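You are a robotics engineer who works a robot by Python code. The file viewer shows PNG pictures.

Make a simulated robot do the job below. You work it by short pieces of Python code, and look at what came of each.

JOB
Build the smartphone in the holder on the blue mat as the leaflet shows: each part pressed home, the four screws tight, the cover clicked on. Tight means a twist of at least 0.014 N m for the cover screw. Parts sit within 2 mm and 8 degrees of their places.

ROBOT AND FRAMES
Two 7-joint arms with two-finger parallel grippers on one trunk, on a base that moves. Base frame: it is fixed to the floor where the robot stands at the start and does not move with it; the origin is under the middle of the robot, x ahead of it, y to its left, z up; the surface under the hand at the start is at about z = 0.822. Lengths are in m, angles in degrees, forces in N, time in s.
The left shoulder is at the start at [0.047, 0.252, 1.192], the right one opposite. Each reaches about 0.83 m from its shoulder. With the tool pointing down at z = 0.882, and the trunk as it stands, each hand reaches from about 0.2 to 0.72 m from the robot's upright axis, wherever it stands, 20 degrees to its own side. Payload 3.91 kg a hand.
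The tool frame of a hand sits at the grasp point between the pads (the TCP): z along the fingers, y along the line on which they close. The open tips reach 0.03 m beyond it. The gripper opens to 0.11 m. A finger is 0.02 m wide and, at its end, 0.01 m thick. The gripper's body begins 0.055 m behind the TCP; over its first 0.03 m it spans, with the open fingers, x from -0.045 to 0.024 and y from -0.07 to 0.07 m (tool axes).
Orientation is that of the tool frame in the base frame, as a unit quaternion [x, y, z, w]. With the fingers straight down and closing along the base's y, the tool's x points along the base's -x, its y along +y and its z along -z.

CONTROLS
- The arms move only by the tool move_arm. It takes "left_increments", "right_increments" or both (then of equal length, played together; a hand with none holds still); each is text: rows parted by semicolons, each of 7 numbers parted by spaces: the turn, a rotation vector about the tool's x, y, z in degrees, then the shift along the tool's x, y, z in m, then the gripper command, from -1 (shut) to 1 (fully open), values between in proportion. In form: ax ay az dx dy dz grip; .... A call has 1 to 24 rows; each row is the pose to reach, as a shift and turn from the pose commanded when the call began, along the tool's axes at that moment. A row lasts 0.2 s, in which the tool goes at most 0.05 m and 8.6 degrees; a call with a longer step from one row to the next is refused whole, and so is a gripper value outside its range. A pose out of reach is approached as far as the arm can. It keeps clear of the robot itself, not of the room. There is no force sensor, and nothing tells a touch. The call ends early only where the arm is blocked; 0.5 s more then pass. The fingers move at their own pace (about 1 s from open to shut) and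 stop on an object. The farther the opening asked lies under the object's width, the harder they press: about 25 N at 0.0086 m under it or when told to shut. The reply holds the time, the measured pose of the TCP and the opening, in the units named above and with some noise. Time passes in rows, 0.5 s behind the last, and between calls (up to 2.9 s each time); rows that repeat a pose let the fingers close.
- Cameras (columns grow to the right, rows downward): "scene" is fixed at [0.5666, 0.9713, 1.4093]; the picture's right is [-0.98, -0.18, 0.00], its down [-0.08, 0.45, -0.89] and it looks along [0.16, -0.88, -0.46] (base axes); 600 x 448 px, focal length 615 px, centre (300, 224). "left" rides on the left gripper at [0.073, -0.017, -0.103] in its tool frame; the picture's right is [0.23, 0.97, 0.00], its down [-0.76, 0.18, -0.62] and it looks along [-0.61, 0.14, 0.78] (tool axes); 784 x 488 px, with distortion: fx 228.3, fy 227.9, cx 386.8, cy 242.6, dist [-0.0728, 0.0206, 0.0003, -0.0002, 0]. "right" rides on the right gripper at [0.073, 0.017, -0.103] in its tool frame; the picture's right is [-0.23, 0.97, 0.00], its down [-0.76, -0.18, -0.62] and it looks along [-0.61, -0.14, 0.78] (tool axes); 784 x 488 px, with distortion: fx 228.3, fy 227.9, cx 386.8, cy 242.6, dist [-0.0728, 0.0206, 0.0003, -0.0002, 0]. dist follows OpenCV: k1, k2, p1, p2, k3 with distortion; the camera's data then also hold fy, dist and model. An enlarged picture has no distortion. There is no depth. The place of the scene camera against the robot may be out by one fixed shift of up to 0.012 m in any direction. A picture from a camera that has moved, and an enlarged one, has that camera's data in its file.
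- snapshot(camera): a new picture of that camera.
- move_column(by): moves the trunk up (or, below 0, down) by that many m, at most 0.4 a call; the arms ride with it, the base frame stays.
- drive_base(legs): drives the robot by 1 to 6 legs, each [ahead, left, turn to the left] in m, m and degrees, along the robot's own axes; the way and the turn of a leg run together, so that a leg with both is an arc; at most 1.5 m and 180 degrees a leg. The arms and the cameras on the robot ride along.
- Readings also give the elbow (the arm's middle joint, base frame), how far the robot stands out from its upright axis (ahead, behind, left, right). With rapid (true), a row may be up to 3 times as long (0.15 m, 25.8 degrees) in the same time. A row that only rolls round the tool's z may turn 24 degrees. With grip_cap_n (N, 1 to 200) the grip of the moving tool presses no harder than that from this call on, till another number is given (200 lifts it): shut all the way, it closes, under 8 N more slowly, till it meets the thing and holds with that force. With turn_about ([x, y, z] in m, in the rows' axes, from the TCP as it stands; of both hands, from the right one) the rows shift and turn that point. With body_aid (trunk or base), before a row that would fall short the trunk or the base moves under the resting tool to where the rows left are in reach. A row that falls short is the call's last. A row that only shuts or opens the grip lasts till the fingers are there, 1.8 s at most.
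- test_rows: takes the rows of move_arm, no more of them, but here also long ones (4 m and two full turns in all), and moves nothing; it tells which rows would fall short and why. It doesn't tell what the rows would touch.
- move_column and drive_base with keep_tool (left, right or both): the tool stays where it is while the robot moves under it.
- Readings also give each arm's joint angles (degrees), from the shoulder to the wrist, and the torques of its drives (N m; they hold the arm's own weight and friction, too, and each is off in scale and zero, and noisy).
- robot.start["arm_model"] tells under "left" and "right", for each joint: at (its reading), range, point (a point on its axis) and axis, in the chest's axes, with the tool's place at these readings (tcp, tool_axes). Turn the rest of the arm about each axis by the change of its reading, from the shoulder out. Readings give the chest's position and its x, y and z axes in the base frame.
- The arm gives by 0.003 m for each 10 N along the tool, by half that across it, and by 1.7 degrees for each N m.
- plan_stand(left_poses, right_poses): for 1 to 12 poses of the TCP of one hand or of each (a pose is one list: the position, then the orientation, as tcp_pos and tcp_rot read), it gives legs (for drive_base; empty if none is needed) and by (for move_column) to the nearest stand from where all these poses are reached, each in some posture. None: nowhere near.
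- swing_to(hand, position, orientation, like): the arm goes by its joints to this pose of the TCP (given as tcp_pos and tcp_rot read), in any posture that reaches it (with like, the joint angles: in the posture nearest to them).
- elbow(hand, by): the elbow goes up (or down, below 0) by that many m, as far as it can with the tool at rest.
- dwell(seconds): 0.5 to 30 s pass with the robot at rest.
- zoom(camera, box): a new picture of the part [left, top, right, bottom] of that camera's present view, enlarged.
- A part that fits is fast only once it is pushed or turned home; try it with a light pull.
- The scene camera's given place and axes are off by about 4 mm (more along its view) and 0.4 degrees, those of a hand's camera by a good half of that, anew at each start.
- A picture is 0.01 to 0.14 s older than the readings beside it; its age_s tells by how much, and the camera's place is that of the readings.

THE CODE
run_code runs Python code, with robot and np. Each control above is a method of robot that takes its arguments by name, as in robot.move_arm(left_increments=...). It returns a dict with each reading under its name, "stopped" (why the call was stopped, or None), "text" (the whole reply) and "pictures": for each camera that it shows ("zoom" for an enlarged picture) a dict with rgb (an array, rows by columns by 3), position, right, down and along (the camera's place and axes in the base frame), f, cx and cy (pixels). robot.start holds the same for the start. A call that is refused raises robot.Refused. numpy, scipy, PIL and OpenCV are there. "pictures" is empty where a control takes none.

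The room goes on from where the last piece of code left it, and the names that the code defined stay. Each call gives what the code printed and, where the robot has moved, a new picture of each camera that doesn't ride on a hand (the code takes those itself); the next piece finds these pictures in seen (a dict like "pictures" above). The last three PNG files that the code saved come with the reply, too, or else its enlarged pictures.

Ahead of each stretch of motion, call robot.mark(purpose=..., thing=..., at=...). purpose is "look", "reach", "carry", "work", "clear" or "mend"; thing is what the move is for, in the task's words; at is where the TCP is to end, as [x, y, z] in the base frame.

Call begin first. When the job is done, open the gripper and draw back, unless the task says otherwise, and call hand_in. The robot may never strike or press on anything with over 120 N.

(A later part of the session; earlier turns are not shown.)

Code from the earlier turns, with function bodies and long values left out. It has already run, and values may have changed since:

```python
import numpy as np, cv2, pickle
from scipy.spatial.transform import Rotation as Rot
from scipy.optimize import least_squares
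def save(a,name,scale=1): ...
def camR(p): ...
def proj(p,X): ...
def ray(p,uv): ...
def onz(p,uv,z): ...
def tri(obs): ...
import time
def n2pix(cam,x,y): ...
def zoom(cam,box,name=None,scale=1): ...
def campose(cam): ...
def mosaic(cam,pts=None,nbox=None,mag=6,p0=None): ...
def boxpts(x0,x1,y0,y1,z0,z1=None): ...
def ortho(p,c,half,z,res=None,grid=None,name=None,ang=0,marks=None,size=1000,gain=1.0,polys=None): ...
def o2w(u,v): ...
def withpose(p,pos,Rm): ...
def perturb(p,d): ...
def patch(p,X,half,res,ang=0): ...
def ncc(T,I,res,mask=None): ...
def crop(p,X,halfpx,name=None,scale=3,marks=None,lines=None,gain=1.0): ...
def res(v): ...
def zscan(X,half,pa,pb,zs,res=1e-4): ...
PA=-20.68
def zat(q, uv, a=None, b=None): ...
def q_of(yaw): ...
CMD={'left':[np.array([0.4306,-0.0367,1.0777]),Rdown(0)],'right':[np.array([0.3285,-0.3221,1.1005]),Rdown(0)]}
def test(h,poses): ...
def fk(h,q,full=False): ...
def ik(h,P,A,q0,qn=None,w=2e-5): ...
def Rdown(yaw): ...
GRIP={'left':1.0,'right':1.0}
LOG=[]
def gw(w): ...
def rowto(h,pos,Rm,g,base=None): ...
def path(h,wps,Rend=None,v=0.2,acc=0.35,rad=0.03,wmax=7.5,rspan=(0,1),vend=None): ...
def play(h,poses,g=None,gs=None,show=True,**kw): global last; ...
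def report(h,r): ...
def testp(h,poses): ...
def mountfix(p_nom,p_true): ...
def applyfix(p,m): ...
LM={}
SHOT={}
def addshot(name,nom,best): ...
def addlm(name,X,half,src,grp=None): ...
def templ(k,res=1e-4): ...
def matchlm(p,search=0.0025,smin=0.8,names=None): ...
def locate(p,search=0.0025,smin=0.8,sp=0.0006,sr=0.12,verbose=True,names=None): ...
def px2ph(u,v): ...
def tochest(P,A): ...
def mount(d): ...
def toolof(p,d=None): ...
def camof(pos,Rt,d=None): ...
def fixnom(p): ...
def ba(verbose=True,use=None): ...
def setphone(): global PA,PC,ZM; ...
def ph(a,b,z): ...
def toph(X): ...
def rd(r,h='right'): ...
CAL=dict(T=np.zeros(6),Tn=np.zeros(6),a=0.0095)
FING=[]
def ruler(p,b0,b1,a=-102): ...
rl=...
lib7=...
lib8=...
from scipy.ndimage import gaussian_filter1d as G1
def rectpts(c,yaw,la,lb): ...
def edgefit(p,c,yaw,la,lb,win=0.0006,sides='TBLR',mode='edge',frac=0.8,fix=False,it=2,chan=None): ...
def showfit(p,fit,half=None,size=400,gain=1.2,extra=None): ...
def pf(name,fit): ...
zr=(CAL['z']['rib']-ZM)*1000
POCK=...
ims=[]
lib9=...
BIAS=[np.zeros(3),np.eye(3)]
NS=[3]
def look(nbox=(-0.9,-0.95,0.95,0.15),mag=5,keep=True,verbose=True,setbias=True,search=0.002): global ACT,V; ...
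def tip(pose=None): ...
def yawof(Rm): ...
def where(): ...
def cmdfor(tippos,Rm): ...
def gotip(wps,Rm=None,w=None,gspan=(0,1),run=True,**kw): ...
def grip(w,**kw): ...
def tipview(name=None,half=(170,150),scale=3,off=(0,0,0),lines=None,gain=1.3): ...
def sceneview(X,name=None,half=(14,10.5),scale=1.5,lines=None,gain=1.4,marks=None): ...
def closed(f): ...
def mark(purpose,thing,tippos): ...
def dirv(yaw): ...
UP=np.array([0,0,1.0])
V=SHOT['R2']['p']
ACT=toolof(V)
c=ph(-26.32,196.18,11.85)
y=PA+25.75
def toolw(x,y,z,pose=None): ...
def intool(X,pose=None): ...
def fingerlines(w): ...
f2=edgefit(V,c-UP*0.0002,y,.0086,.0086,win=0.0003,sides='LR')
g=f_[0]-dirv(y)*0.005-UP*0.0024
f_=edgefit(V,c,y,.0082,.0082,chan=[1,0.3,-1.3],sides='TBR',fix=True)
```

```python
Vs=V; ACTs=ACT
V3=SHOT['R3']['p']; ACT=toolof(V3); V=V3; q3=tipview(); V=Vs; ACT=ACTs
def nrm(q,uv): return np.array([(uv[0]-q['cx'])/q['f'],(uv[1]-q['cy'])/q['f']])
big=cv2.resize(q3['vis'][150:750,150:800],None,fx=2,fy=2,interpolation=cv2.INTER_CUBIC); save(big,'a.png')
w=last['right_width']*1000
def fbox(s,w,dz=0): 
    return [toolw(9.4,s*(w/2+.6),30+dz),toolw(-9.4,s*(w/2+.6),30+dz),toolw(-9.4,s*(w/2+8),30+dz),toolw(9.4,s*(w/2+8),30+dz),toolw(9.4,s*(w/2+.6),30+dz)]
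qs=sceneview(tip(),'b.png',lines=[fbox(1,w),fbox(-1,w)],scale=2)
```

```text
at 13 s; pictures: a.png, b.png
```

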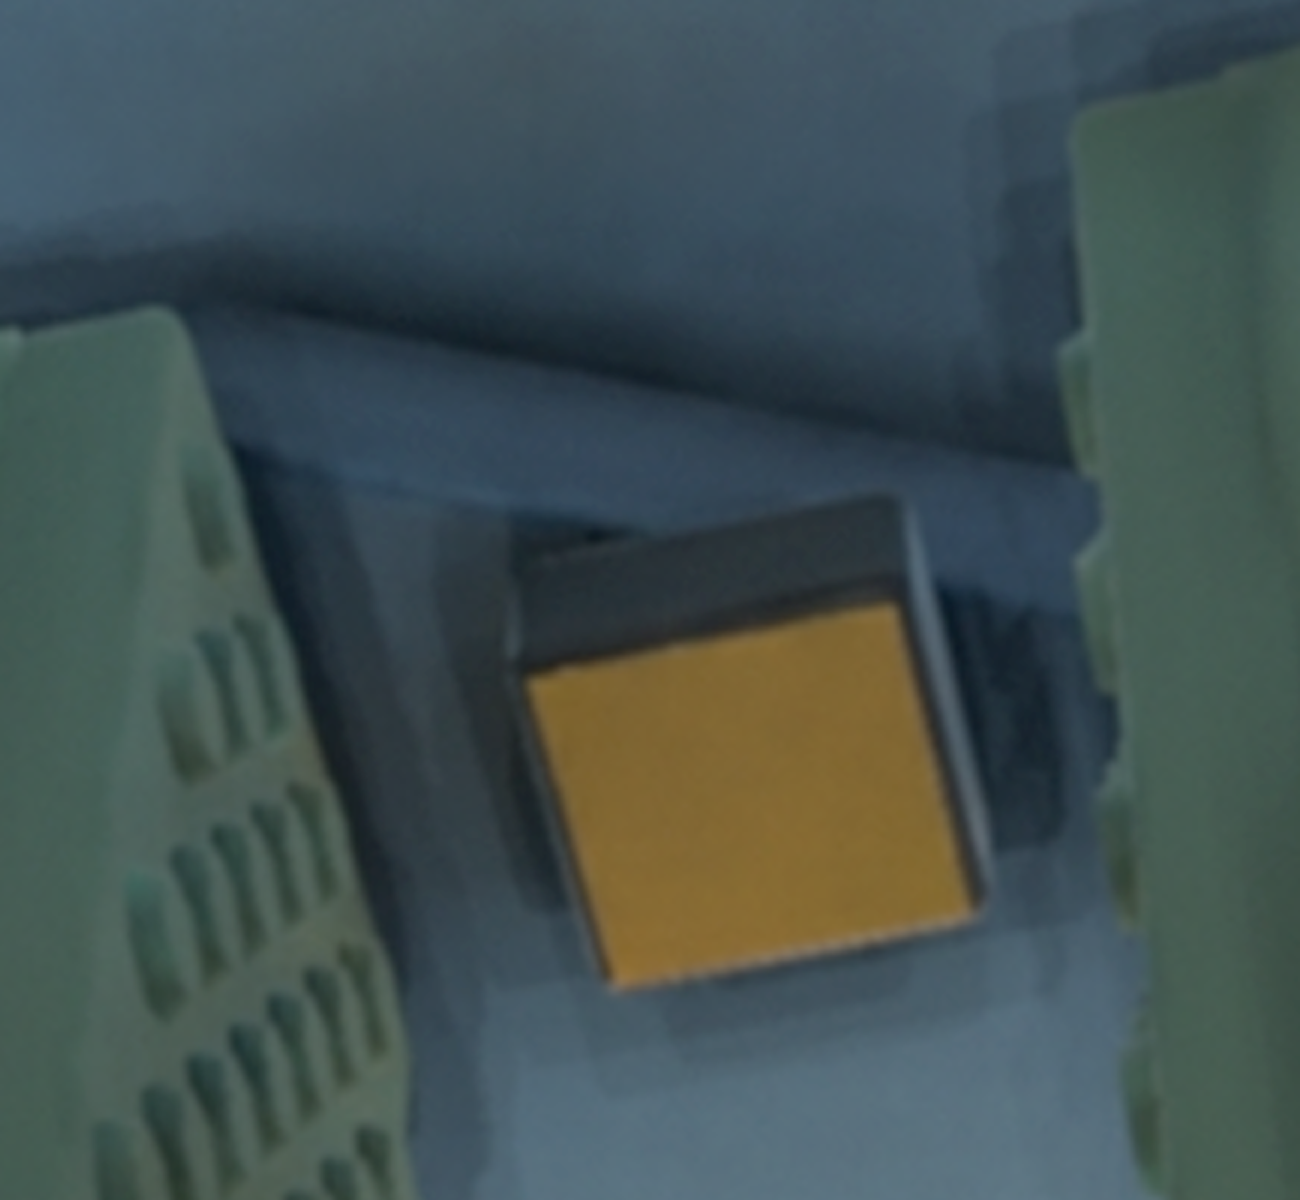

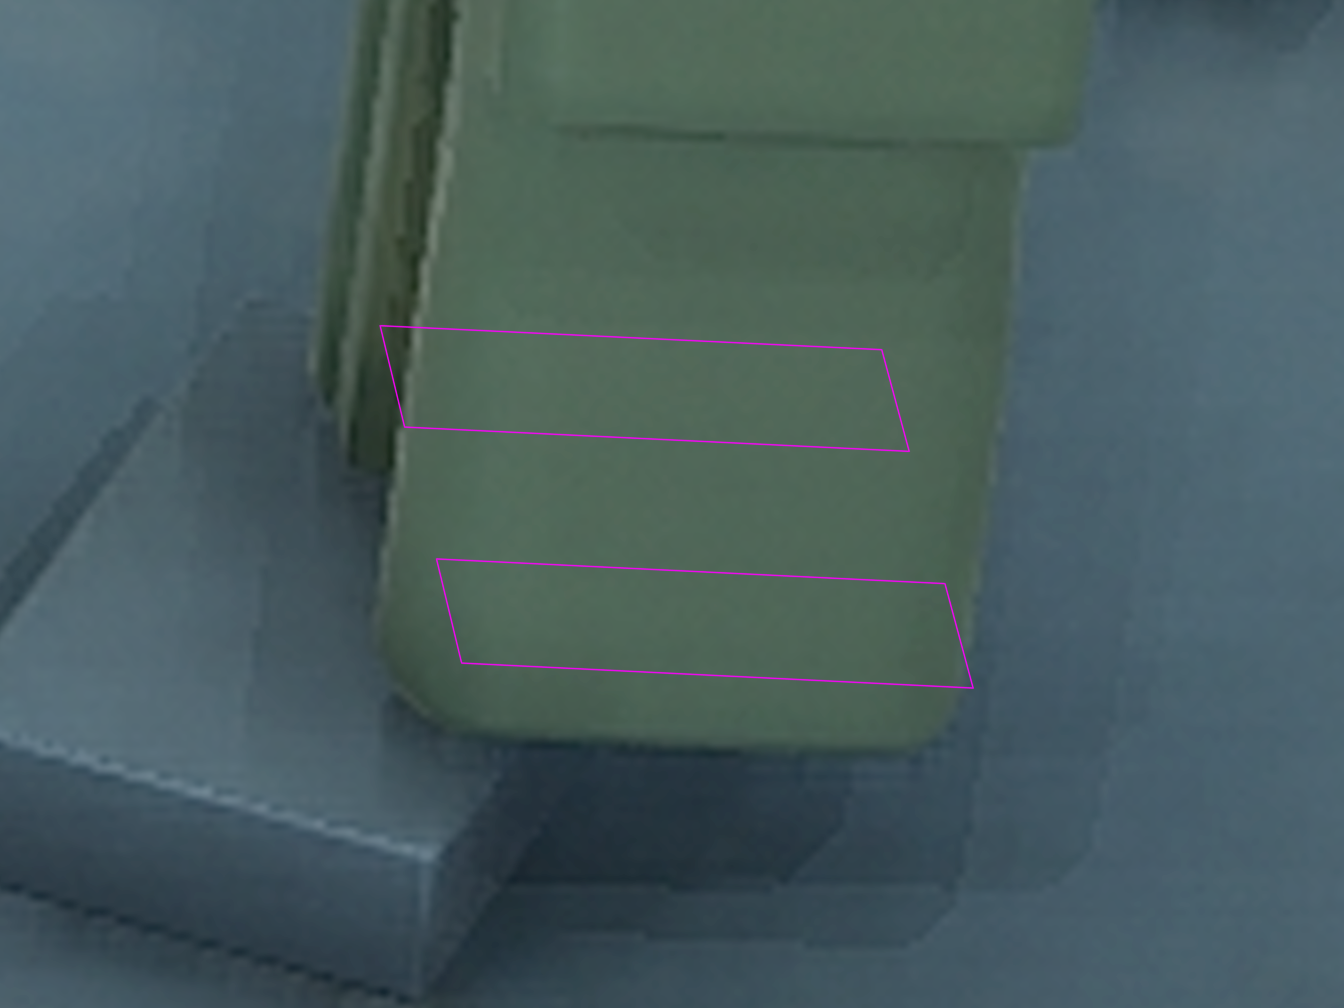

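```python
FING=[((sx,np.sign(y_),0.1097),n) for (sx,y_),n in FING]+[((1,-1,0.01755),nrm(q3,(240.5,301))),((1,1,0.01755),nrm(q3,(686,206)))]
FSC=[('R4',(-1,-1,last['right_width']),nrm(qs,(356,469)))]
CAL['e']=0.0006
l7=lib7.replace("o2=o1+13","o2=o1+14").replace("CAL['a'],[X0","CAL['a'],CAL['e'],[X0").replace("a=v[o1+12]; r=[]","a=v[o1+12]; ee=v[o1+13]; r=[]")
l7=l7.replace("for (sx,y),n in FING:\n            c=(np.array([sx*a,y,0.03])","for (sx,sy,w),n in FING:\n            c=(np.array([sx*a,sy*(w/2+ee),0.03])").replace("dep+=[list(range(o1,o1+13))]*2\n","""dep+=[list(range(o1,o1+14))]*2
        for s,(sx,sy,w),n in FSC:
            i=sn.index(s); j=sn.index('S0'); pos,Rt=toolof(perturb(SHOT[s]['p'],v[6*i:6*i+6]),T); ps=perturb(SHOT['S0']['p'],v[6*j:6*j+6])
            c=(pos+Rt@np.array([sx*a,sy*(w/2+ee),0.03])-ps['position'])@camR(ps); r.append((c[:2]/c[2]-n)*c[2]/0.0002)
            if sp: dep+=[list(range(o1,o1+14))+list(range(6*i,6*i+6))+list(range(6*j,6*j+6))]*2
""").replace("a=v[o1+12],z=","a=v[o1+12],e=v[o1+13],z=")
lib7=l7; open('lib7.py','w').write(lib7); exec(lib7)
SHOT['R3']['tcp']=rd(LOG[-3]['r']); SHOT['R4']['tcp']=rd(LOG[-1]['r'])
cph=toph(f_[0])
ba(); setphone(); print(CAL['e'])
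V=SHOT['R4']['p']; ACT=toolof(V); BIAS[0]=ACT[0]-CMD['right'][0]; BIAS[1]=ACT[1]@CMD['right'][1].T; where()
f_=edgefit(V,ph(*cph),y,.0081,.0081,chan=[1,0.3,-1.3],sides='TBR',fix=True); pf('orange',f_); print(intool(f_[0]))
qs=sceneview(tip(),'b.png',lines=[fbox(1,w),fbox(-1,w)],scale=1.5)
for s in ('R3','R2','R1','L0','S0'):
    pf('orange '+s,edgefit(SHOT[s]['p'],ph(-26.3,196.2,11.85),y,.0081,.0081,chan=[1,0.3,-1.3]))
print({k:round((z-ZM)*1e3,2) for k,z in CAL['z'].items()})
```

```text
it 5 chi 0.20342154197253529 T mm [-0.1589 -0.1817  2.3309] [0.0205 0.2045 0.0546] sd [0.1352 0.1349 0.1514] [0.0416 0.0474 0.0386] a 0.009541173166571968 {'boss': np.float64(0.8432178503533687), 'mat': np.float64(0.82079573731443), 'rib': np.float64(0.8381874101873781), 'screw': np.float64(0.8336774623528826)}
Tn [-0.1028 -0.2736 -0.4476] [-0.0357  0.0383 -0.0631]
phone [ 0.4176 -0.2024  0.8432] -20.74710072558593 -20.556902251838366 0.1527924389754057 0.06321879477149334 mat z 0.82079573731443
0.0008396952099617677
R4 tip [-29.34 194.12   7.62] yaw-PA 25.54 tilt [-0.07 -0.22] act-cmd mm [0.82 0.02 0.42]
orange ph [-26.43 195.44  11.85] yaw-PA 25.24 size 8.10 x 8.10 res 0.010
[-3.2018 -0.0715 25.7855]
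orange R3 ph [-26.35 196.14  11.85] yaw-PA 25.95 size 8.11 x 8.08 res 0.002
orange R2 ph [-26.38 196.13  11.85] yaw-PA 25.86 size 8.15 x 8.18 res 0.003
orange R1 ph [-26.27 196.07  11.85] yaw-PA 25.66 size 8.16 x 8.19 res 0.017
orange L0 ph [-26.29 196.1   11.85] yaw-PA 25.71 size 8.19 x 8.28 res 0.015
orange S0 ph [-26.38 196.41  11.85] yaw-PA 25.82 size 8.12 x 8.16 res 0.044
{'boss': np.float64(22.42), 'mat': np.float64(0.0), 'rib': np.float64(17.39), 'screw': np.float64(12.88)}
at 13 s; pictures: b.png
```

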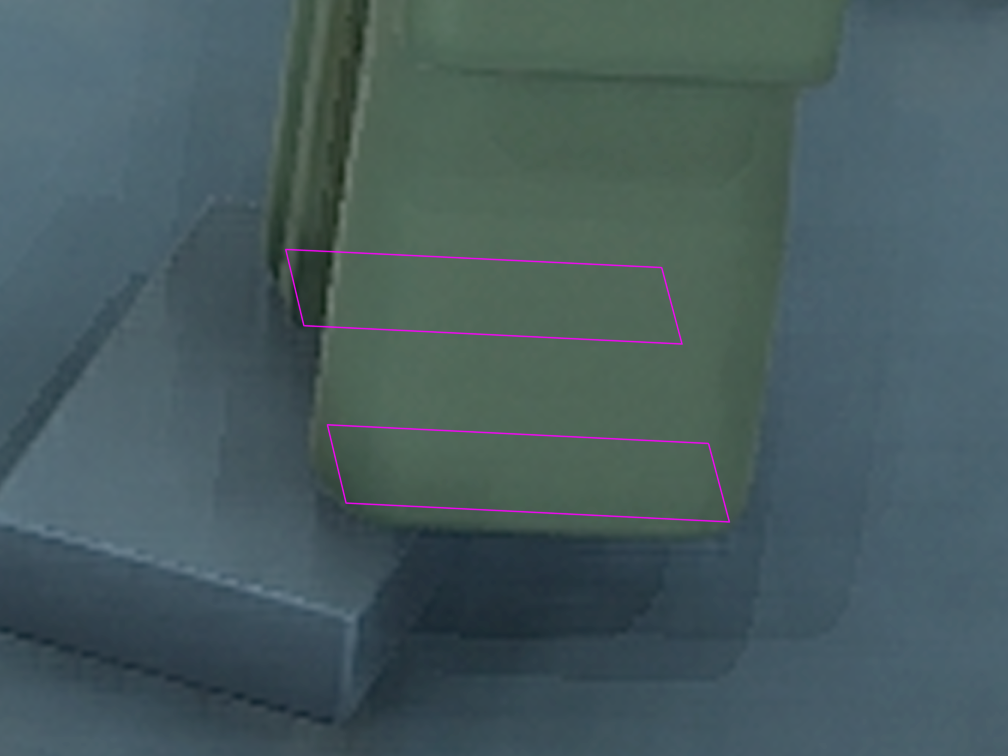

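```python
c=ph(-26.40,195.45,12.0); y=PA+25.4
g=c-dirv(y)*0.0056-UP*0.0027
mark('mend','orange-topped module (step 2)',g)
grip(0.013,show=False)
gotip([g],y,v=0.02,acc=0.05,show=False)
grip(None)
look(); f_=edgefit(V,c,y,.0081,.0081,chan=[1,0.3,-1.3],sides='TBR',fix=True); pf('orange',f_); IH=intool(f_[0]); print(IH)
qa=tipview('a.png',lines=[closed(rectpts(*f_[:4]))]);
```

```text
t 15.1 tcp [ 0.4561 -0.0107  0.8595] -cmd mm [ 0.5  0.  -0.2] rot err [-0.11  0.04  0.23] w 0.0078 q [83.6, 35.2, -82.5, 111.1, -113.7, 90.1, -110.3] elb [0.3491, -0.2976, 1.0641] chest [0.07, 0.1203, 1.1978]
located on 34 of 35 median mm 0.02 shift [-1.2  -0.22 -0.09] turn [-0.04 -0.02  0.  ]
R5 tip [-31.82 193.35   7.83] yaw-PA 25.56 tilt [-0.15  0.05] act-cmd mm [ 0.62  0.51 -1.05]
orange ph [-26.17 195.91  12.  ] yaw-PA 25.56 size 8.10 x 8.10 res 0.013
[-6.1995 -0.1335 25.8217]
at 15 s; pictures: scene, a.png
```

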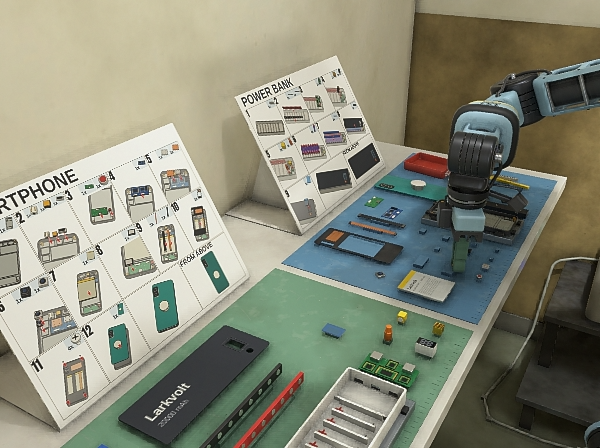

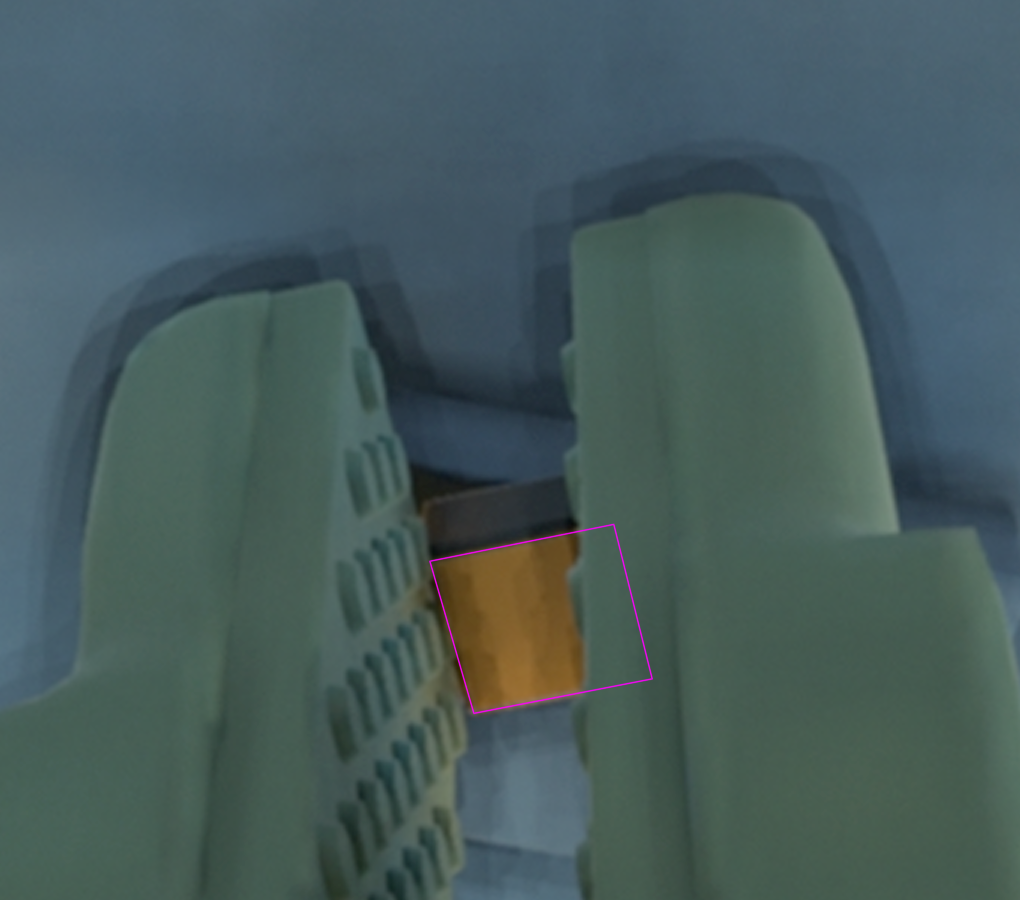

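```python
def tipfor(Xpart,Rm,ih): 
    "tip position that puts the held point ih (tool mm) at Xpart"
    return np.asarray(Xpart)-Rm@(np.asarray(ih)/1000)+Rm[:,2]*0.03
IH[1]=0.0
FLOOR=17.0
BIAS[0]=np.array([0.0008,0.0002,0.0003])
tg=tipfor(ph(74.8,-0.9,FLOOR+5+4.0),Rdown(PA),IH)
t0=tip()
mark('carry','orange-topped module (step 2)',tg)
gotip([t0+UP*0.04,np.r_[tg[:2],ZM+0.05],tg],PA,v=0.16,acc=0.25,rad=0.025,rspan=(0.1,0.85))
look(); Xp=toolw(*IH); print('part',toph(Xp))
f_=edgefit(V,Xp,yawof(ACT[1]),.0081,.0081,chan=[1,0.3,-1.3],sides='TBR',fix=True); pf('orange',f_); print(intool(f_[0]))
tipview('a.png',lines=[closed(rectpts(*f_[:4])),closed(rectpts(ph(75,-.9,17.4),PA,.0106,.0106))],half=(220,170),scale=2.7); sceneview(Xp,'b.png',half=(18,13),scale=1.3);
```

```text
t 17.8 tcp [ 0.4822 -0.2267  0.8725] -cmd mm [1.6 1.  0.2] rot err [0.21 0.03 0.02] w 0.0078 q [81.0, 63.7, -75.6, 107.9, -105.9, 82.1, -115.6] elb [0.2448, -0.4155, 1.1122] chest [0.069, 0.121, 1.1997]
located on 15 of 15 median mm 0.05 shift [-0.25 -1.26 -1.02] turn [ 0.05  0.04 -0.  ]
R6 tip [69.06 -0.16 21.04] yaw-PA -0.03 tilt [0.16 0.07] act-cmd mm [ 1.53  0.65 -0.48]
part [75.2709 -0.1672 25.2095]
orange ph [75.21 -0.31 25.21] yaw-PA 0.55 size 8.10 x 8.10 res 0.020
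[-6.1369 -0.1449 25.8215]
at 18 s; pictures: scene, a.png, b.png
```

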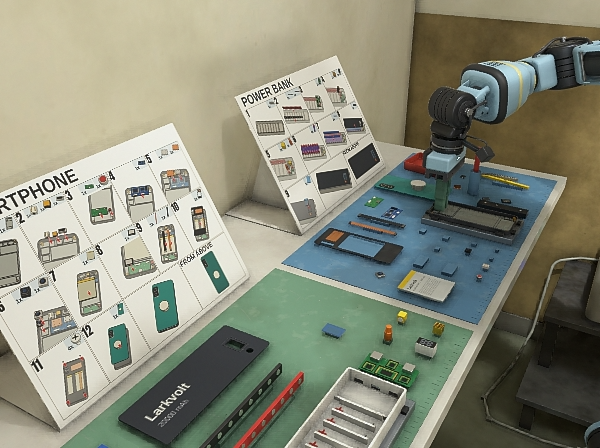

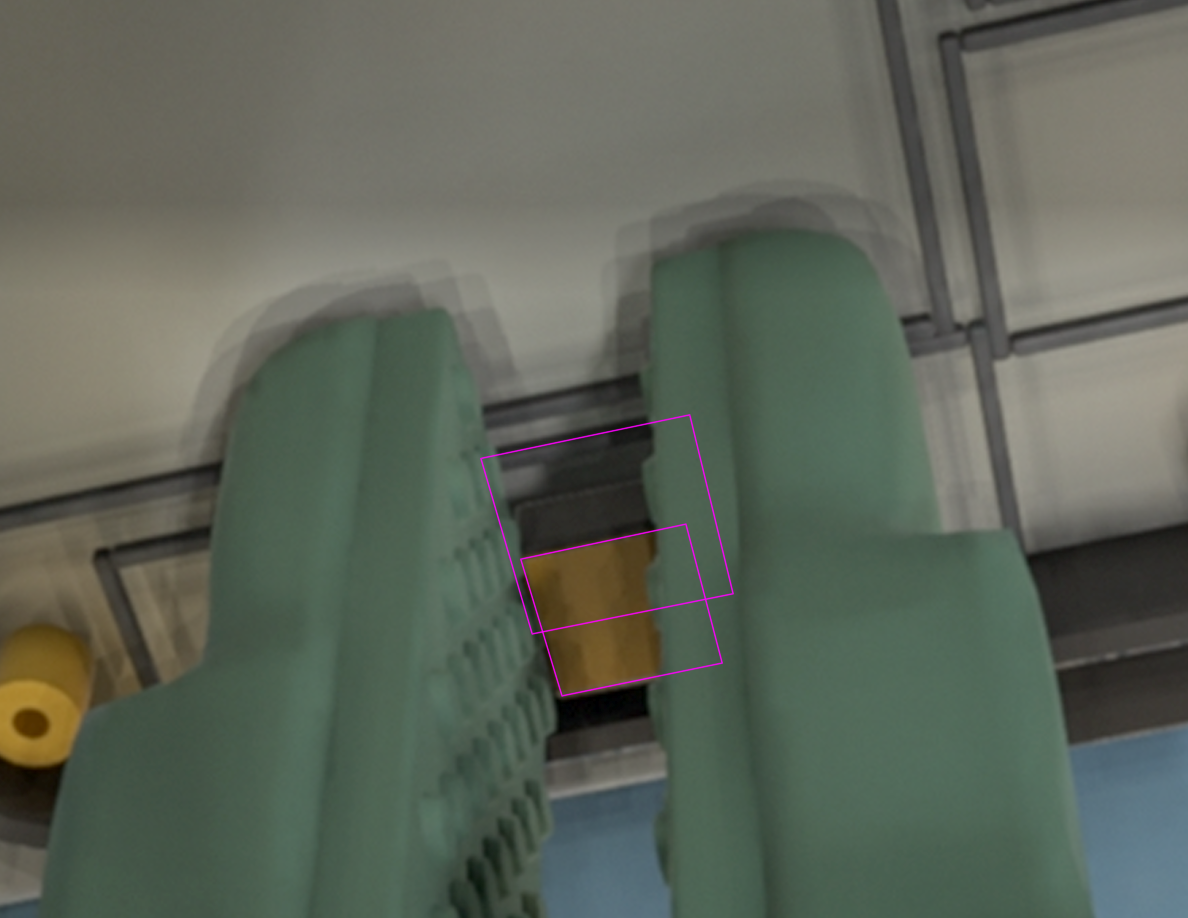

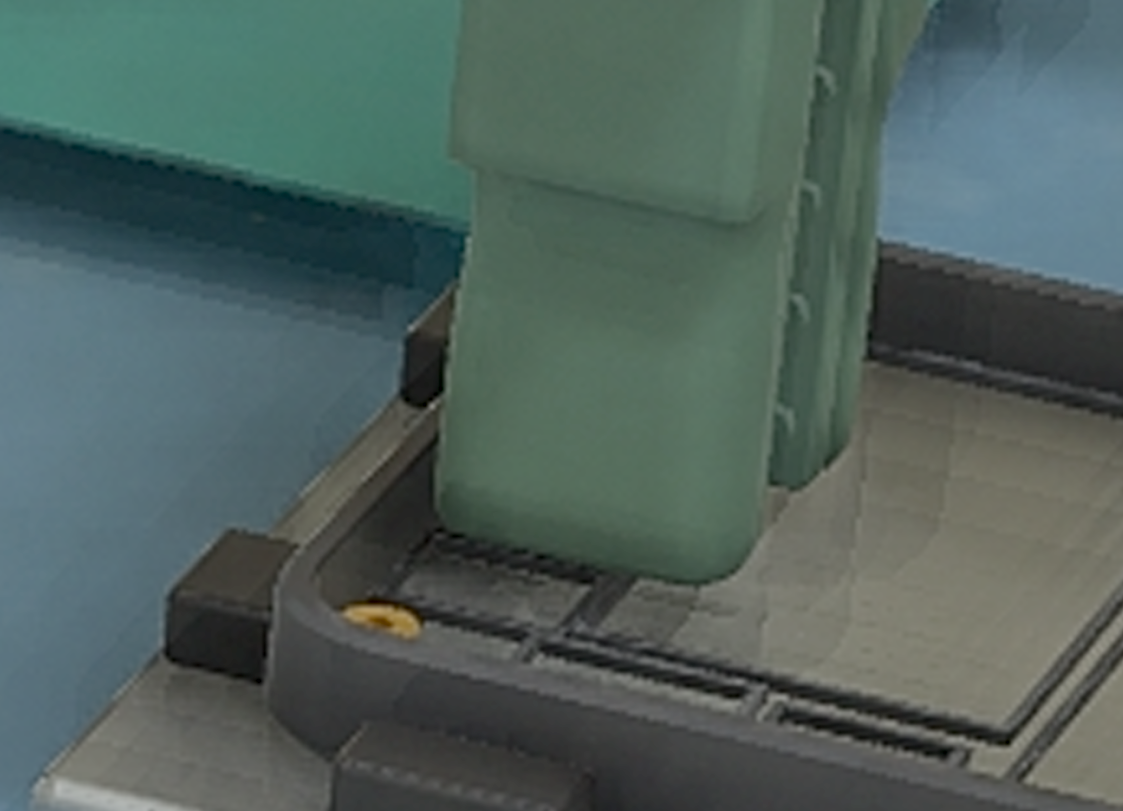

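```python
tg=tipfor(ph(75.0,-0.9,FLOOR+5+1.2),ACT[1],IH)
gotip([tg],v=0.02,acc=0.05)
look(); Xp=toolw(*IH); print('part',toph(Xp))
ortho(V,ph(45,0,0),(0.045,0.05),ZM+0.0174,ang=PA,size=1400,grid=0.005,name='a.png',gain=1.4);
```

```text
t 18.7 tcp [ 0.4826 -0.2267  0.8701] -cmd mm [ 2.5  1.6 -0.2] rot err [ 0.08 -0.06  0.02] w 0.0078 q [80.8, 63.7, -75.7, 107.9, -106.2, 81.9, -115.5] elb [0.2448, -0.4176, 1.1125] chest [0.0687, 0.1209, 1.1997]
located on 12 of 13 median mm 0.11 shift [-0.91 -0.02 -0.15] turn [0.2  0.23 0.04]
R7 tip [68.79 -1.29 19.05] yaw-PA -0.00 tilt [0.31 0.13] act-cmd mm [ 1.42  0.19 -0.47]
part [75.0069 -1.3083 23.1998]
at 19 s; pictures: scene, a.png
```

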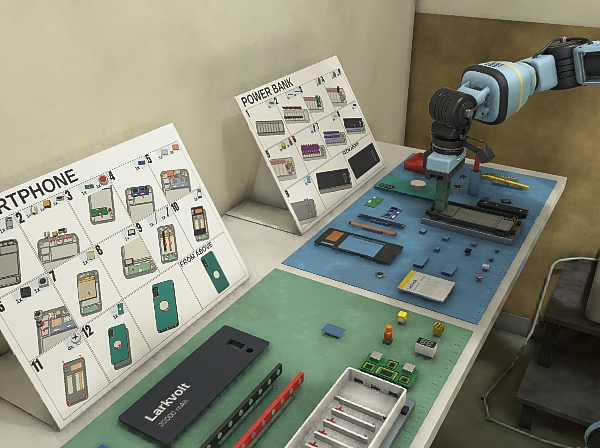

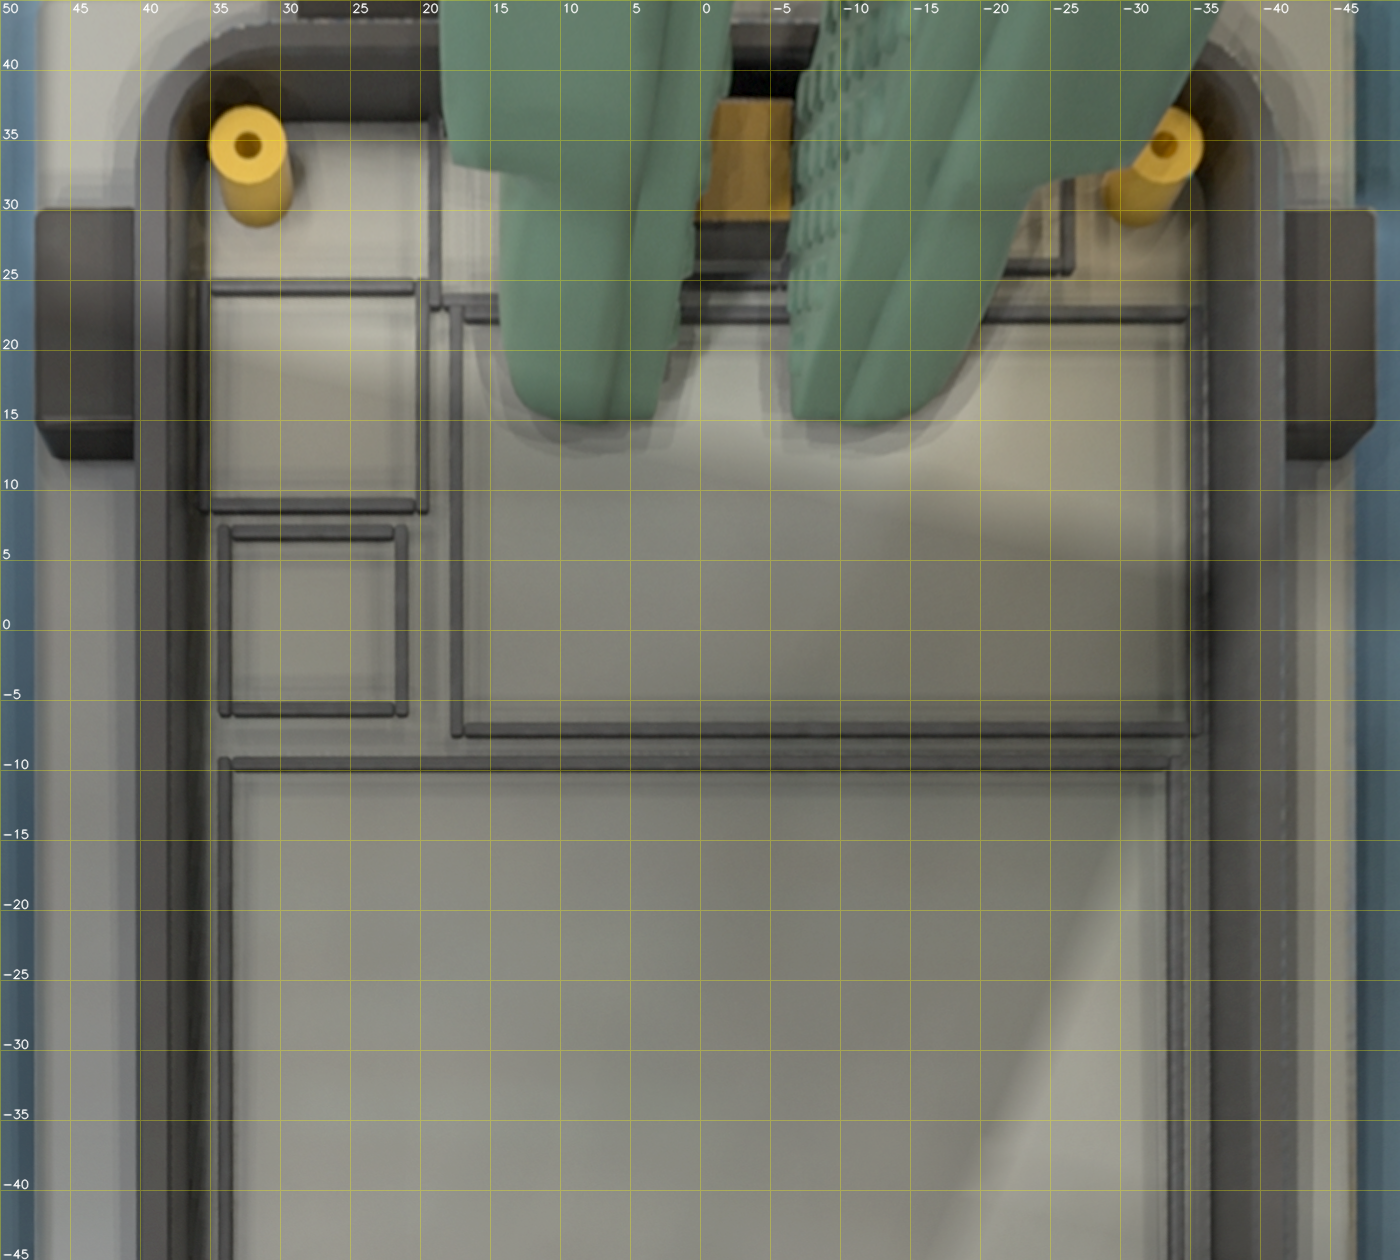

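```python
t=time.time(); nom=mosaic('right',nbox=[-1.55,-1.1,1.55,0.1],mag=4); print(time.time()-t)
p,obs=locate(fixnom(nom)); ACT=toolof(p); V=p; where(); print(list(obs))
ortho(p,ph(20,0,0),(0.14,0.24),ZM,ang=PA,size=1600,name='a.png',marks=[onz(p,u,ZM) for u in obs.values()],gain=1.2)
for k,u in SHOT['R7']['obs'].items(): print(k,((onz(SHOT['R7']['p'],u,LM[k]['X'][2])-LM[k]['X'])*1000).round(2),end='; ')
print()
for k,u in obs.items(): print(k,((onz(p,u,LM[k]['X'][2])-LM[k]['X'])*1000).round(2),end='; ')
```

```text
22.19462490081787
located on 21 of 21 median mm 0.13 shift [-1.17  0.57 -0.37] turn [ 0.05  0.13 -0.01]
None tip [68.68 -1.14 19.05] yaw-PA -0.05 tilt [0.16 0.02] act-cmd mm [ 1.31  0.45 -0.46]
['bTL', 's1', 's2', 'm8', 'm10', 'm12', 'm17', 'm23', 'm27', 'm28', 'm31', 'm32', 'm33', 'm36', 'rib2', 'rib3', 'rib4', 'rib5', 'n0', 'n1', 'n5']
bTL [-0.05  0.15  0.  ]; s1 [ 0.11 -0.33  0.  ]; m10 [-0.06  0.05  0.  ]; m12 [0.06 0.08 0.  ]; m17 [ 0.07 -0.03  0.  ]; m23 [ 0.09 -0.09  0.  ]; m28 [ 0.09 -0.    0.  ]; rib2 [0.01 0.06 0.  ]; rib3 [-0.03  0.05  0.  ]; rib4 [-0.07  0.03  0.  ]; rib5 [-0.08  0.04  0.  ]; n0 [ 0.18 -0.03  0.  ]; n1 [-0.1  -0.05  0.  ]; 
bTL [-0.17  0.33  0.  ]; s1 [-0.   -0.06  0.  ]; s2 [-0.   -0.08  0.  ]; m8 [-0.01  0.06  0.  ]; m10 [-0.25  0.07  0.  ]; m12 [ 0.13 -0.03  0.  ]; m17 [ 0.01 -0.03  0.  ]; m23 [ 0.01 -0.05  0.  ]; m27 [-0.02  0.09  0.  ]; m28 [ 0.05 -0.04  0.  ]; m31 [-0.    0.09  0.  ]; m32 [-0.03 -0.14  0.  ]; m33 [-0.   -0.02  0.  ]; m36 [-0.   -0.02  0.  ]; rib2 [-0.04  0.17  0.  ]; rib3 [-0.07  0.22  0.  ]; rib4 [-0.1   0.23  0.  ]; rib5 [-0.14  0.25  0.  ]; n0 [ 0.08 -0.08  0.  ]; n1 [-0.11  0.01  0.  ]; n5 [0.11 0.02 0.  ];
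at 19 s; pictures: a.png
```

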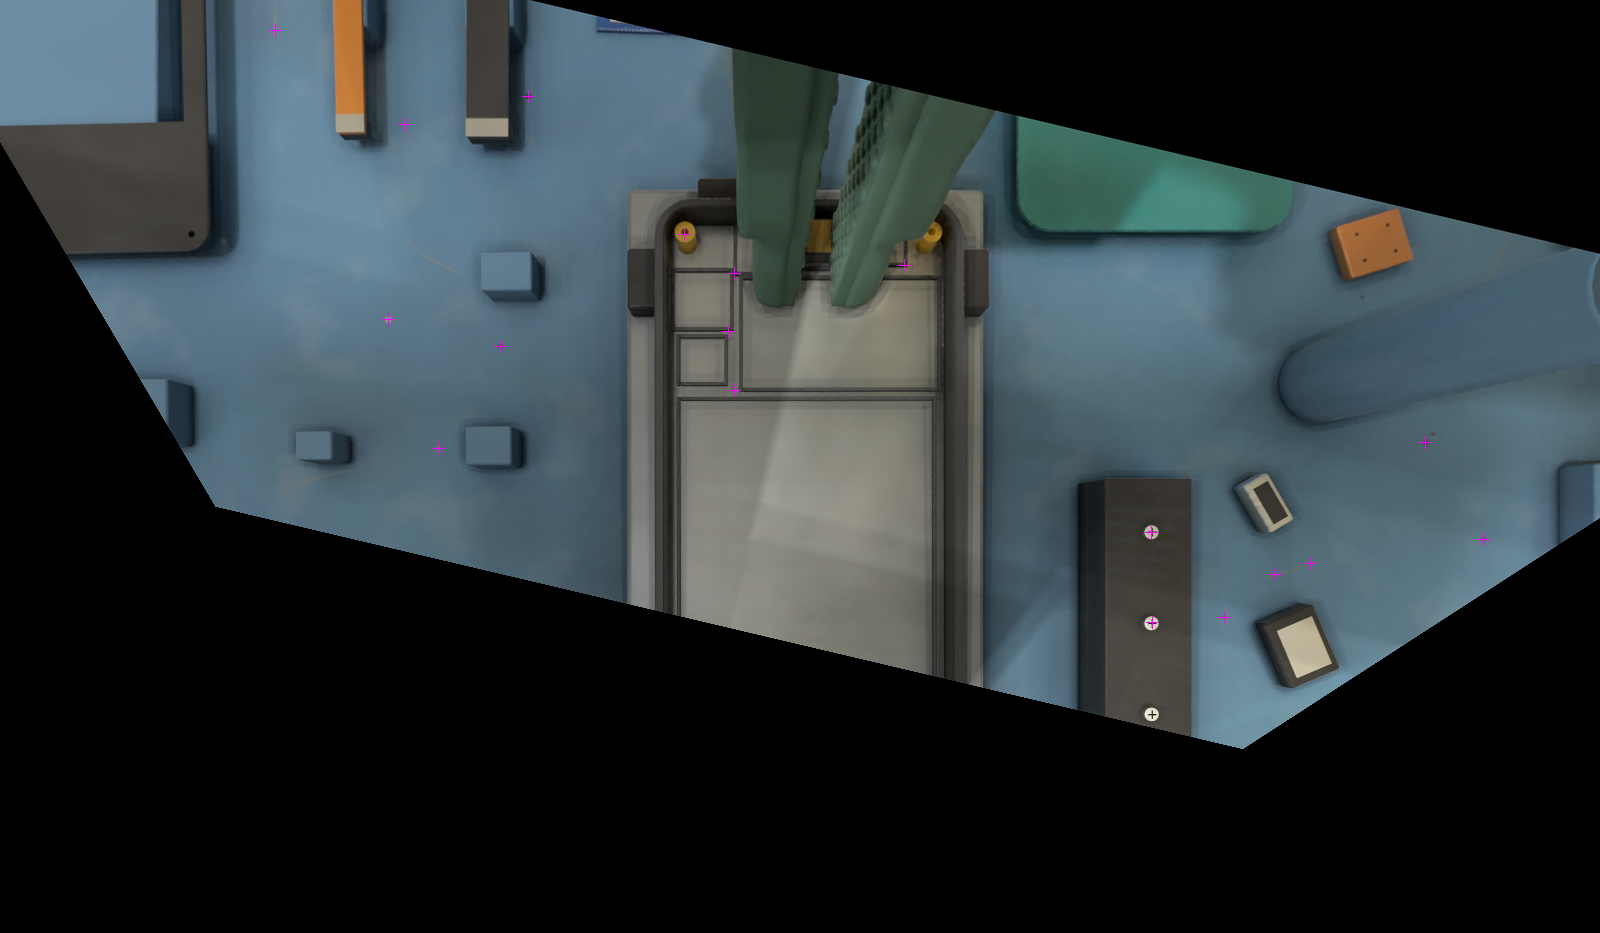

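```python
W7=p
def resid(p,names,search=0.001):
    o=matchlm(p,search,0.75,names); return {k:(v[2][:2]*1000).round(2).tolist() for k,v in o.items()}
phn=[k for k in LM if LM[k]['grp'] in('rib','boss')]; oth=[k for k in LM if k not in phn]
for nm,pp in (('R2',SHOT['R2']['p']),('R6',SHOT['R6']['p']),('R7',SHOT['R7']['p']),('W7',W7)):
    p2,o=locate(pp,names=oth,search=0.001); print(nm,resid(p2,phn))
    if nm=='R6': A=p2
    if nm=='W7': Bq=p2
for ab in [(72,40.5,19.5),(57,45,19.5),(72,-44,19.5),(57,-44,19.5),(37,-33,17.4),(37,33,17.4)]:
    T_,_=patch(A,ph(*ab),0.003,1e-4); I,_=patch(Bq,ph(*ab),0.004,1e-4); print(ab,ncc(T_,I,1e-4))
for i in range(3):
    pp=zoom('right',[380,120,500,195]); print(pp['position'],pp['along'],pp['age_s'])
```

```text
located on 58 of 59 median mm 0.02 shift [ 0.01 -0.03  0.01] turn [ 0.01  0.   -0.01]
R2 {'bTL': [-0.03, 0.03], 'bTR': [-0.02, -0.02], 'bBR': [-0.04, 0.04], 'rib0': [0.03, 0.01], 'rib1': [0.03, 0.0], 'rib2': [0.01, 0.01], 'rib3': [0.02, 0.01], 'rib4': [-0.0, 0.01], 'rib5': [-0.02, 0.06], 'rib8': [0.04, 0.18]}
located on 9 of 9 median mm 0.09 shift [-0.05 -0.08 -0.  ] turn [ 0.03 -0.01 -0.01]
R6 {'bTL': [-0.02, 0.01], 'bTR': [-0.06, -0.01], 'rib2': [-0.02, -0.08], 'rib3': [0.0, -0.07], 'rib4': [-0.06, -0.04], 'rib5': [-0.07, -0.0]}
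located on 8 of 8 median mm 0.06 shift [-0.21  0.35 -0.2 ] turn [-0.06 -0.06 -0.05]
R7 {'bTL': [-0.2, 0.31], 'rib2': [-0.11, 0.26], 'rib3': [-0.17, 0.21], 'rib4': [-0.2, 0.21], 'rib5': [-0.2, 0.22]}
located on 16 of 16 median mm 0.05 shift [-0.02  0.14 -0.04] turn [-0.03 -0.01  0.  ]
W7 {'bTL': [-0.17, 0.41], 'rib2': [-0.01, 0.27], 'rib3': [-0.07, 0.29], 'rib4': [-0.1, 0.31], 'rib5': [-0.12, 0.35]}
(72, 40.5, 19.5) (array([0.0001, 0.0004, 0.    ]), 0.9716490507125854)
(57, 45, 19.5) (array([ 0., -0.,  0.]), 0.9968881607055664)
(72, -44, 19.5) (array([0.    , 0.0002, 0.    ]), 0.9631789326667786)
(57, -44, 19.5) (array([-0.    ,  0.0002,  0.    ]), 0.9721437096595764)
(37, -33, 17.4) (array([0.0001, 0.0004, 0.    ]), 0.7239092588424683)
(37, 33, 17.4) (array([-0.0001,  0.0003,  0.    ]), 0.9870625138282776)
[ 0.4204 -0.1872  0.9738] [ 0.5186 -0.3452 -0.7822] 0.02
[ 0.4204 -0.1872  0.9738] [ 0.5186 -0.3452 -0.7822] 0.02
[ 0.4204 -0.1872  0.9738] [ 0.5186 -0.3452 -0.7822] 0.02
at 19 s; pictures: 288_zoom.png, 289_zoom.png, 290_zoom.png
```

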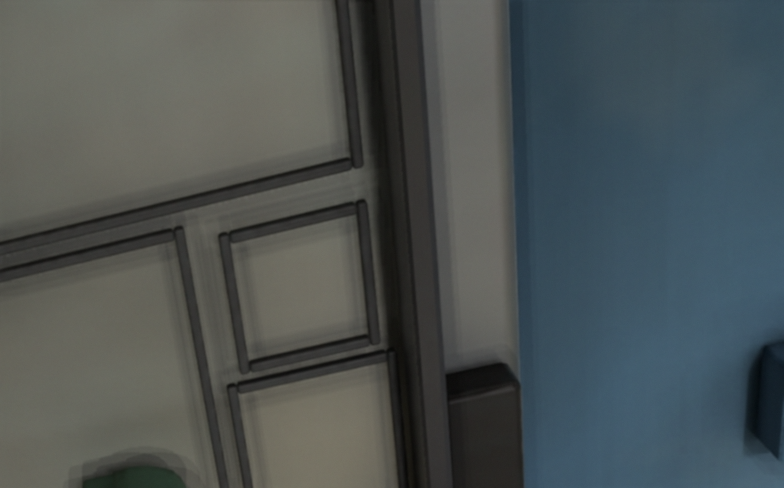

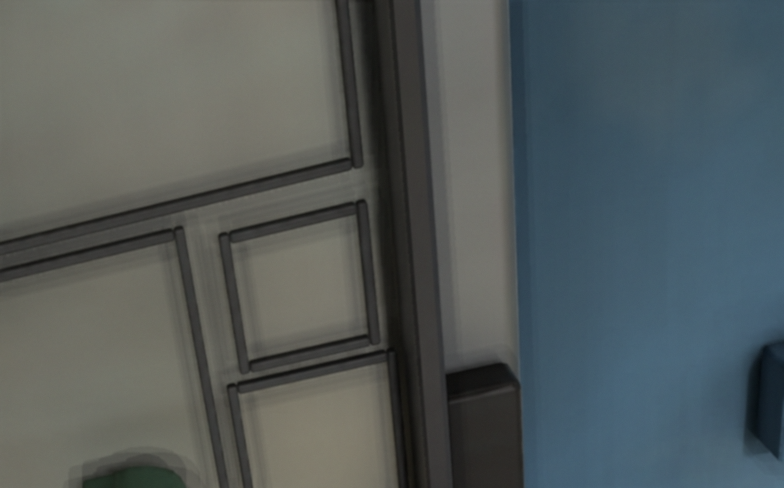

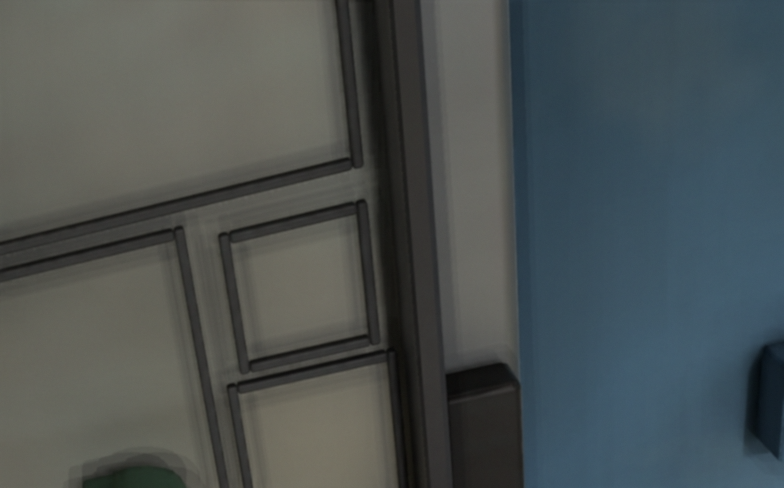

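```python
lib10=r'''
FR=np.zeros(3)  # the frame's shift in its holder: a, b in mm, turn in degrees
PHG=('rib','boss','phone')
def fr(a,b,z,F=None):
    "point of the phone's frame as it lies now"
    F=FR if F is None else F; t=np.radians(F[2]); return ph(F[0]+a*np.cos(t)-b*np.sin(t),F[1]+a*np.sin(t)+b*np.cos(t),z)
def tofr(X):
    a,b,z=toph(X); t=np.radians(FR[2]); a-=FR[0]; b-=FR[1]; return np.array([a*np.cos(t)+b*np.sin(t),-a*np.sin(t)+b*np.cos(t),z])
def lmX(k,F=None):
    l=LM[k]; return fr(*toph(l['X']),F) if l['grp'] in PHG else l['X']
def templ(k,res=1e-4):
    l=LM[k]
    if 'T' not in l:
        s=SHOT[l['src']]; X=onz(s['p'],s['obs'][k],l['X'][2]); l['T']=patch(s['p'],X,l['half'],res)[0]
    return l['T']
def matchlm(p,search=0.0025,smin=0.8,names=None,F=None):
    obs={}
    for k in (names or LM):
        l=LM[k]
        if not l['on']: continue
        X=lmX(k,F); c=(X-p['position'])@camR(p)
        if c[2]<0.03: continue
        I,ok=patch(p,X,l['half']+search,1e-4)
        if not ok or (I.max(2)==0).mean()>0.02: continue
        d,s=ncc(templ(k),I,1e-4)
        if s>max(smin,l.get('smin',0)): obs[k]=(proj(p,X+d),s,d)
    return obs
def locate(p,search=0.0025,smin=0.8,sp=0.0007,sr=0.1,verbose=True,names=None,setF=True):
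    global FR
    p0=p; F0=FR.copy(); F=F0
    for it in range(2):
        obs=matchlm(p,search if it==0 else 0.0007,smin,names,F)
        if not obs:
            print('no landmarks'); return p,{}
        ks=list(obs); U=np.array([obs[k][0] for k in ks]); isp=np.array([LM[k]['grp'] in PHG for k in ks])
        X0=np.array([LM[k]['X'] for k in ks]); A=np.array([toph(x) for x in X0[isp]]).reshape(-1,3)
        def XX(F):
            X=X0.copy()
            if len(A): X[isp]=[fr(*x,F) for x in A]
            return X
        dist=np.linalg.norm(X0-p['position'],axis=1); sg=np.hypot(0.35,0.00006*p['f']/dist)[:,None]
        f=lambda d: np.r_[((proj(perturb(p0,d[:6]),XX(F0+d[6:]*1000))-U)/sg).ravel(),d[:3]/sp,d[3:6]/np.radians(sr),d[6:]*1000/[0.3,0.3,0.15]]
        s=least_squares(f,np.zeros(9),loss='soft_l1',x_scale=1e-3); s=least_squares(f,s.x,loss='cauchy',f_scale=1.5,x_scale=1e-3)
        p=perturb(p0,s.x[:6]); F=F0+s.x[6:]*1000
    e=np.linalg.norm(proj(p,XX(F))-U,axis=1)*dist/p['f']*1000
    if setF and isp.sum()>=2: FR=F
    if verbose: print('located on %d of %d (%d frame) median %.2f'%((e<0.3).sum(),len(ks),isp.sum(),np.median(e)),'shift',np.round(s.x[:3]*1000,1),'turn',np.round(np.degrees(s.x[3:6]),2),'FR',FR.round(2))
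    p['allobs']={k:(u,x) for k,u,x in zip(ks,U,e)}
    return p,{k:u for k,u,x,i in zip(ks,U,e,isp) if x<0.5 and not i}
def look(nbox=(-1.3,-1.05,1.3,0.1),mag=4.5,keep=True,verbose=True,setbias=True,search=0.002):
    global V,ACT
    nom=mosaic('right',nbox=list(nbox),mag=mag)
    V,obs=locate(fixnom(nom),verbose=verbose,search=search)
    ACT=toolof(V)
    if setbias: BIAS[0]=ACT[0]-CMD['right'][0]; BIAS[1]=ACT[1]@CMD['right'][1].T
    n='R%d'%NS[0]; NS[0]+=1; V['name']=n; V['FR']=FR.copy()
    if keep and len(obs)>=8: addshot(n,nom,V); SHOT[n]['obs']=obs
    HIST.append(dict(n=n,act=ACT,cmd=(CMD['right'][0].copy(),CMD['right'][1].copy()),log=len(LOG)))
    if verbose: where()
    return V
def where():
    e=Rot.from_matrix(ACT[1]@Rdown(yawof(ACT[1])).T).as_rotvec(degrees=True)
    print(V.get('name'),'tip(frame)',tofr(tip()).round(2),'yaw-PA %.2f'%(yawof(ACT[1])-PA),'tilt',e[:2].round(2),'act-cmd mm',((ACT[0]-CMD['right'][0])*1000).round(2))
def toolw(x,y,z,pose=None):
    p,Rm=pose or ACT; return p+Rm@np.array([x,y,z])/1000
def intool(X,pose=None):
    p,Rm=pose or ACT; return Rm.T@(np.asarray(X)-p)*1000
def tipfor(Xpart,Rm,ih): 
    return np.asarray(Xpart)-Rm@(np.asarray(ih)/1000)+Rm[:,2]*0.03
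def pf(name,fit): print(name,'fr',tofr(fit[0]).round(2),'yaw-PA %.2f'%(fit[1]-PA),'size %.2f x %.2f'%(fit[2]*1e3,fit[3]*1e3),'res %.3f'%fit[4])
def sharp(X,r=0.015):
    "a sharp picture round X from the hand camera, at the located pose"
    m=mosaic('right',np.array([X+[dx,dy,0] for dx in(-r,r) for dy in(-r,r)]),mag=6); return withpose(m,V['position'],camR(V))
'''
open('lib10.py','w').write(lib10); exec(lib10); HIST=[]
del SHOT['R7']
p6=SHOT['R6']['p']
def zfind(X,half,pa,pb,z0,z1):
    "height of a level patch seen in pa at X's ray"
    uv=proj(pa,X); best=[]
    for z in np.arange(z0,z1,0.1):
        Y=onz(pa,uv,ZM+z/1000); A=patch(pa,Y,half,1e-4)[0].astype(float).mean(2); Bq=patch(pb,Y,half,1e-4)[0].astype(float).mean(2); A-=A.mean(); Bq-=Bq.mean()
        best.append(((A*Bq).sum()/np.sqrt((A*A).sum()*(Bq*Bq).sum()+1e-9),z))
    return max(best)
for s in ('R1','R0','L0','S0','R2'):
    for b in (42.6,-42.6): pf('clamp '+s,edgefit(SHOT[s]['p'],ph(65,b,20),PA,.015,.007,win=0.0012))
for b in (42.6,-42.6): pf('clamp R6',edgefit(p6,ph(65,b,20),PA,.015,.007,win=0.0012))
a=ortho(p6,ph(65,0,0),(0.03,0.055),ZM+0.020,ang=PA,size=1400,grid=0.005,gain=1.4); b=ortho(SHOT['R1']['p'],ph(65,0,0),(0.03,0.055),ZM+0.020,ang=PA,size=1400,grid=0.005,gain=1.4); save(np.vstack([a,b]),'a.png')
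```

```text
clamp R1 fr [65.74 43.41 20.  ] yaw-PA 0.04 size 15.33 x 7.36 res 0.013
clamp R1 fr [ 65.78 -43.08  20.  ] yaw-PA 0.99 size 15.21 x 8.04 res 0.061
clamp R0 fr [65.06 42.66 20.  ] yaw-PA 0.48 size 13.93 x 6.32 res 0.228
clamp R0 fr [ 65.75 -43.15  20.  ] yaw-PA 0.06 size 15.14 x 7.18 res 0.037
clamp L0 fr [65.95 42.68 20.  ] yaw-PA -0.07 size 15.00 x 8.19 res 0.041
clamp L0 fr [ 65.98 -42.88  20.  ] yaw-PA 0.05 size 14.96 x 7.97 res 0.013
clamp S0 fr [65.65 43.38 20.  ] yaw-PA 1.87 size 14.20 x 7.70 res 0.118
clamp S0 fr [ 64.81 -42.34  20.  ] yaw-PA -1.62 size 14.67 x 6.32 res 0.173
clamp R2 fr [65.76 43.3  20.  ] yaw-PA 1.95 size 14.90 x 7.31 res 0.080
clamp R2 fr [ 65.08 -43.56  20.  ] yaw-PA 0.96 size 16.07 x 5.94 res 0.027
clamp R6 fr [66.  43.5 20. ] yaw-PA 0.19 size 14.98 x 7.31 res 0.014
clamp R6 fr [ 65.97 -42.75  20.  ] yaw-PA 0.00 size 14.88 x 8.09 res 0.018
at 19 s; pictures: a.png
```

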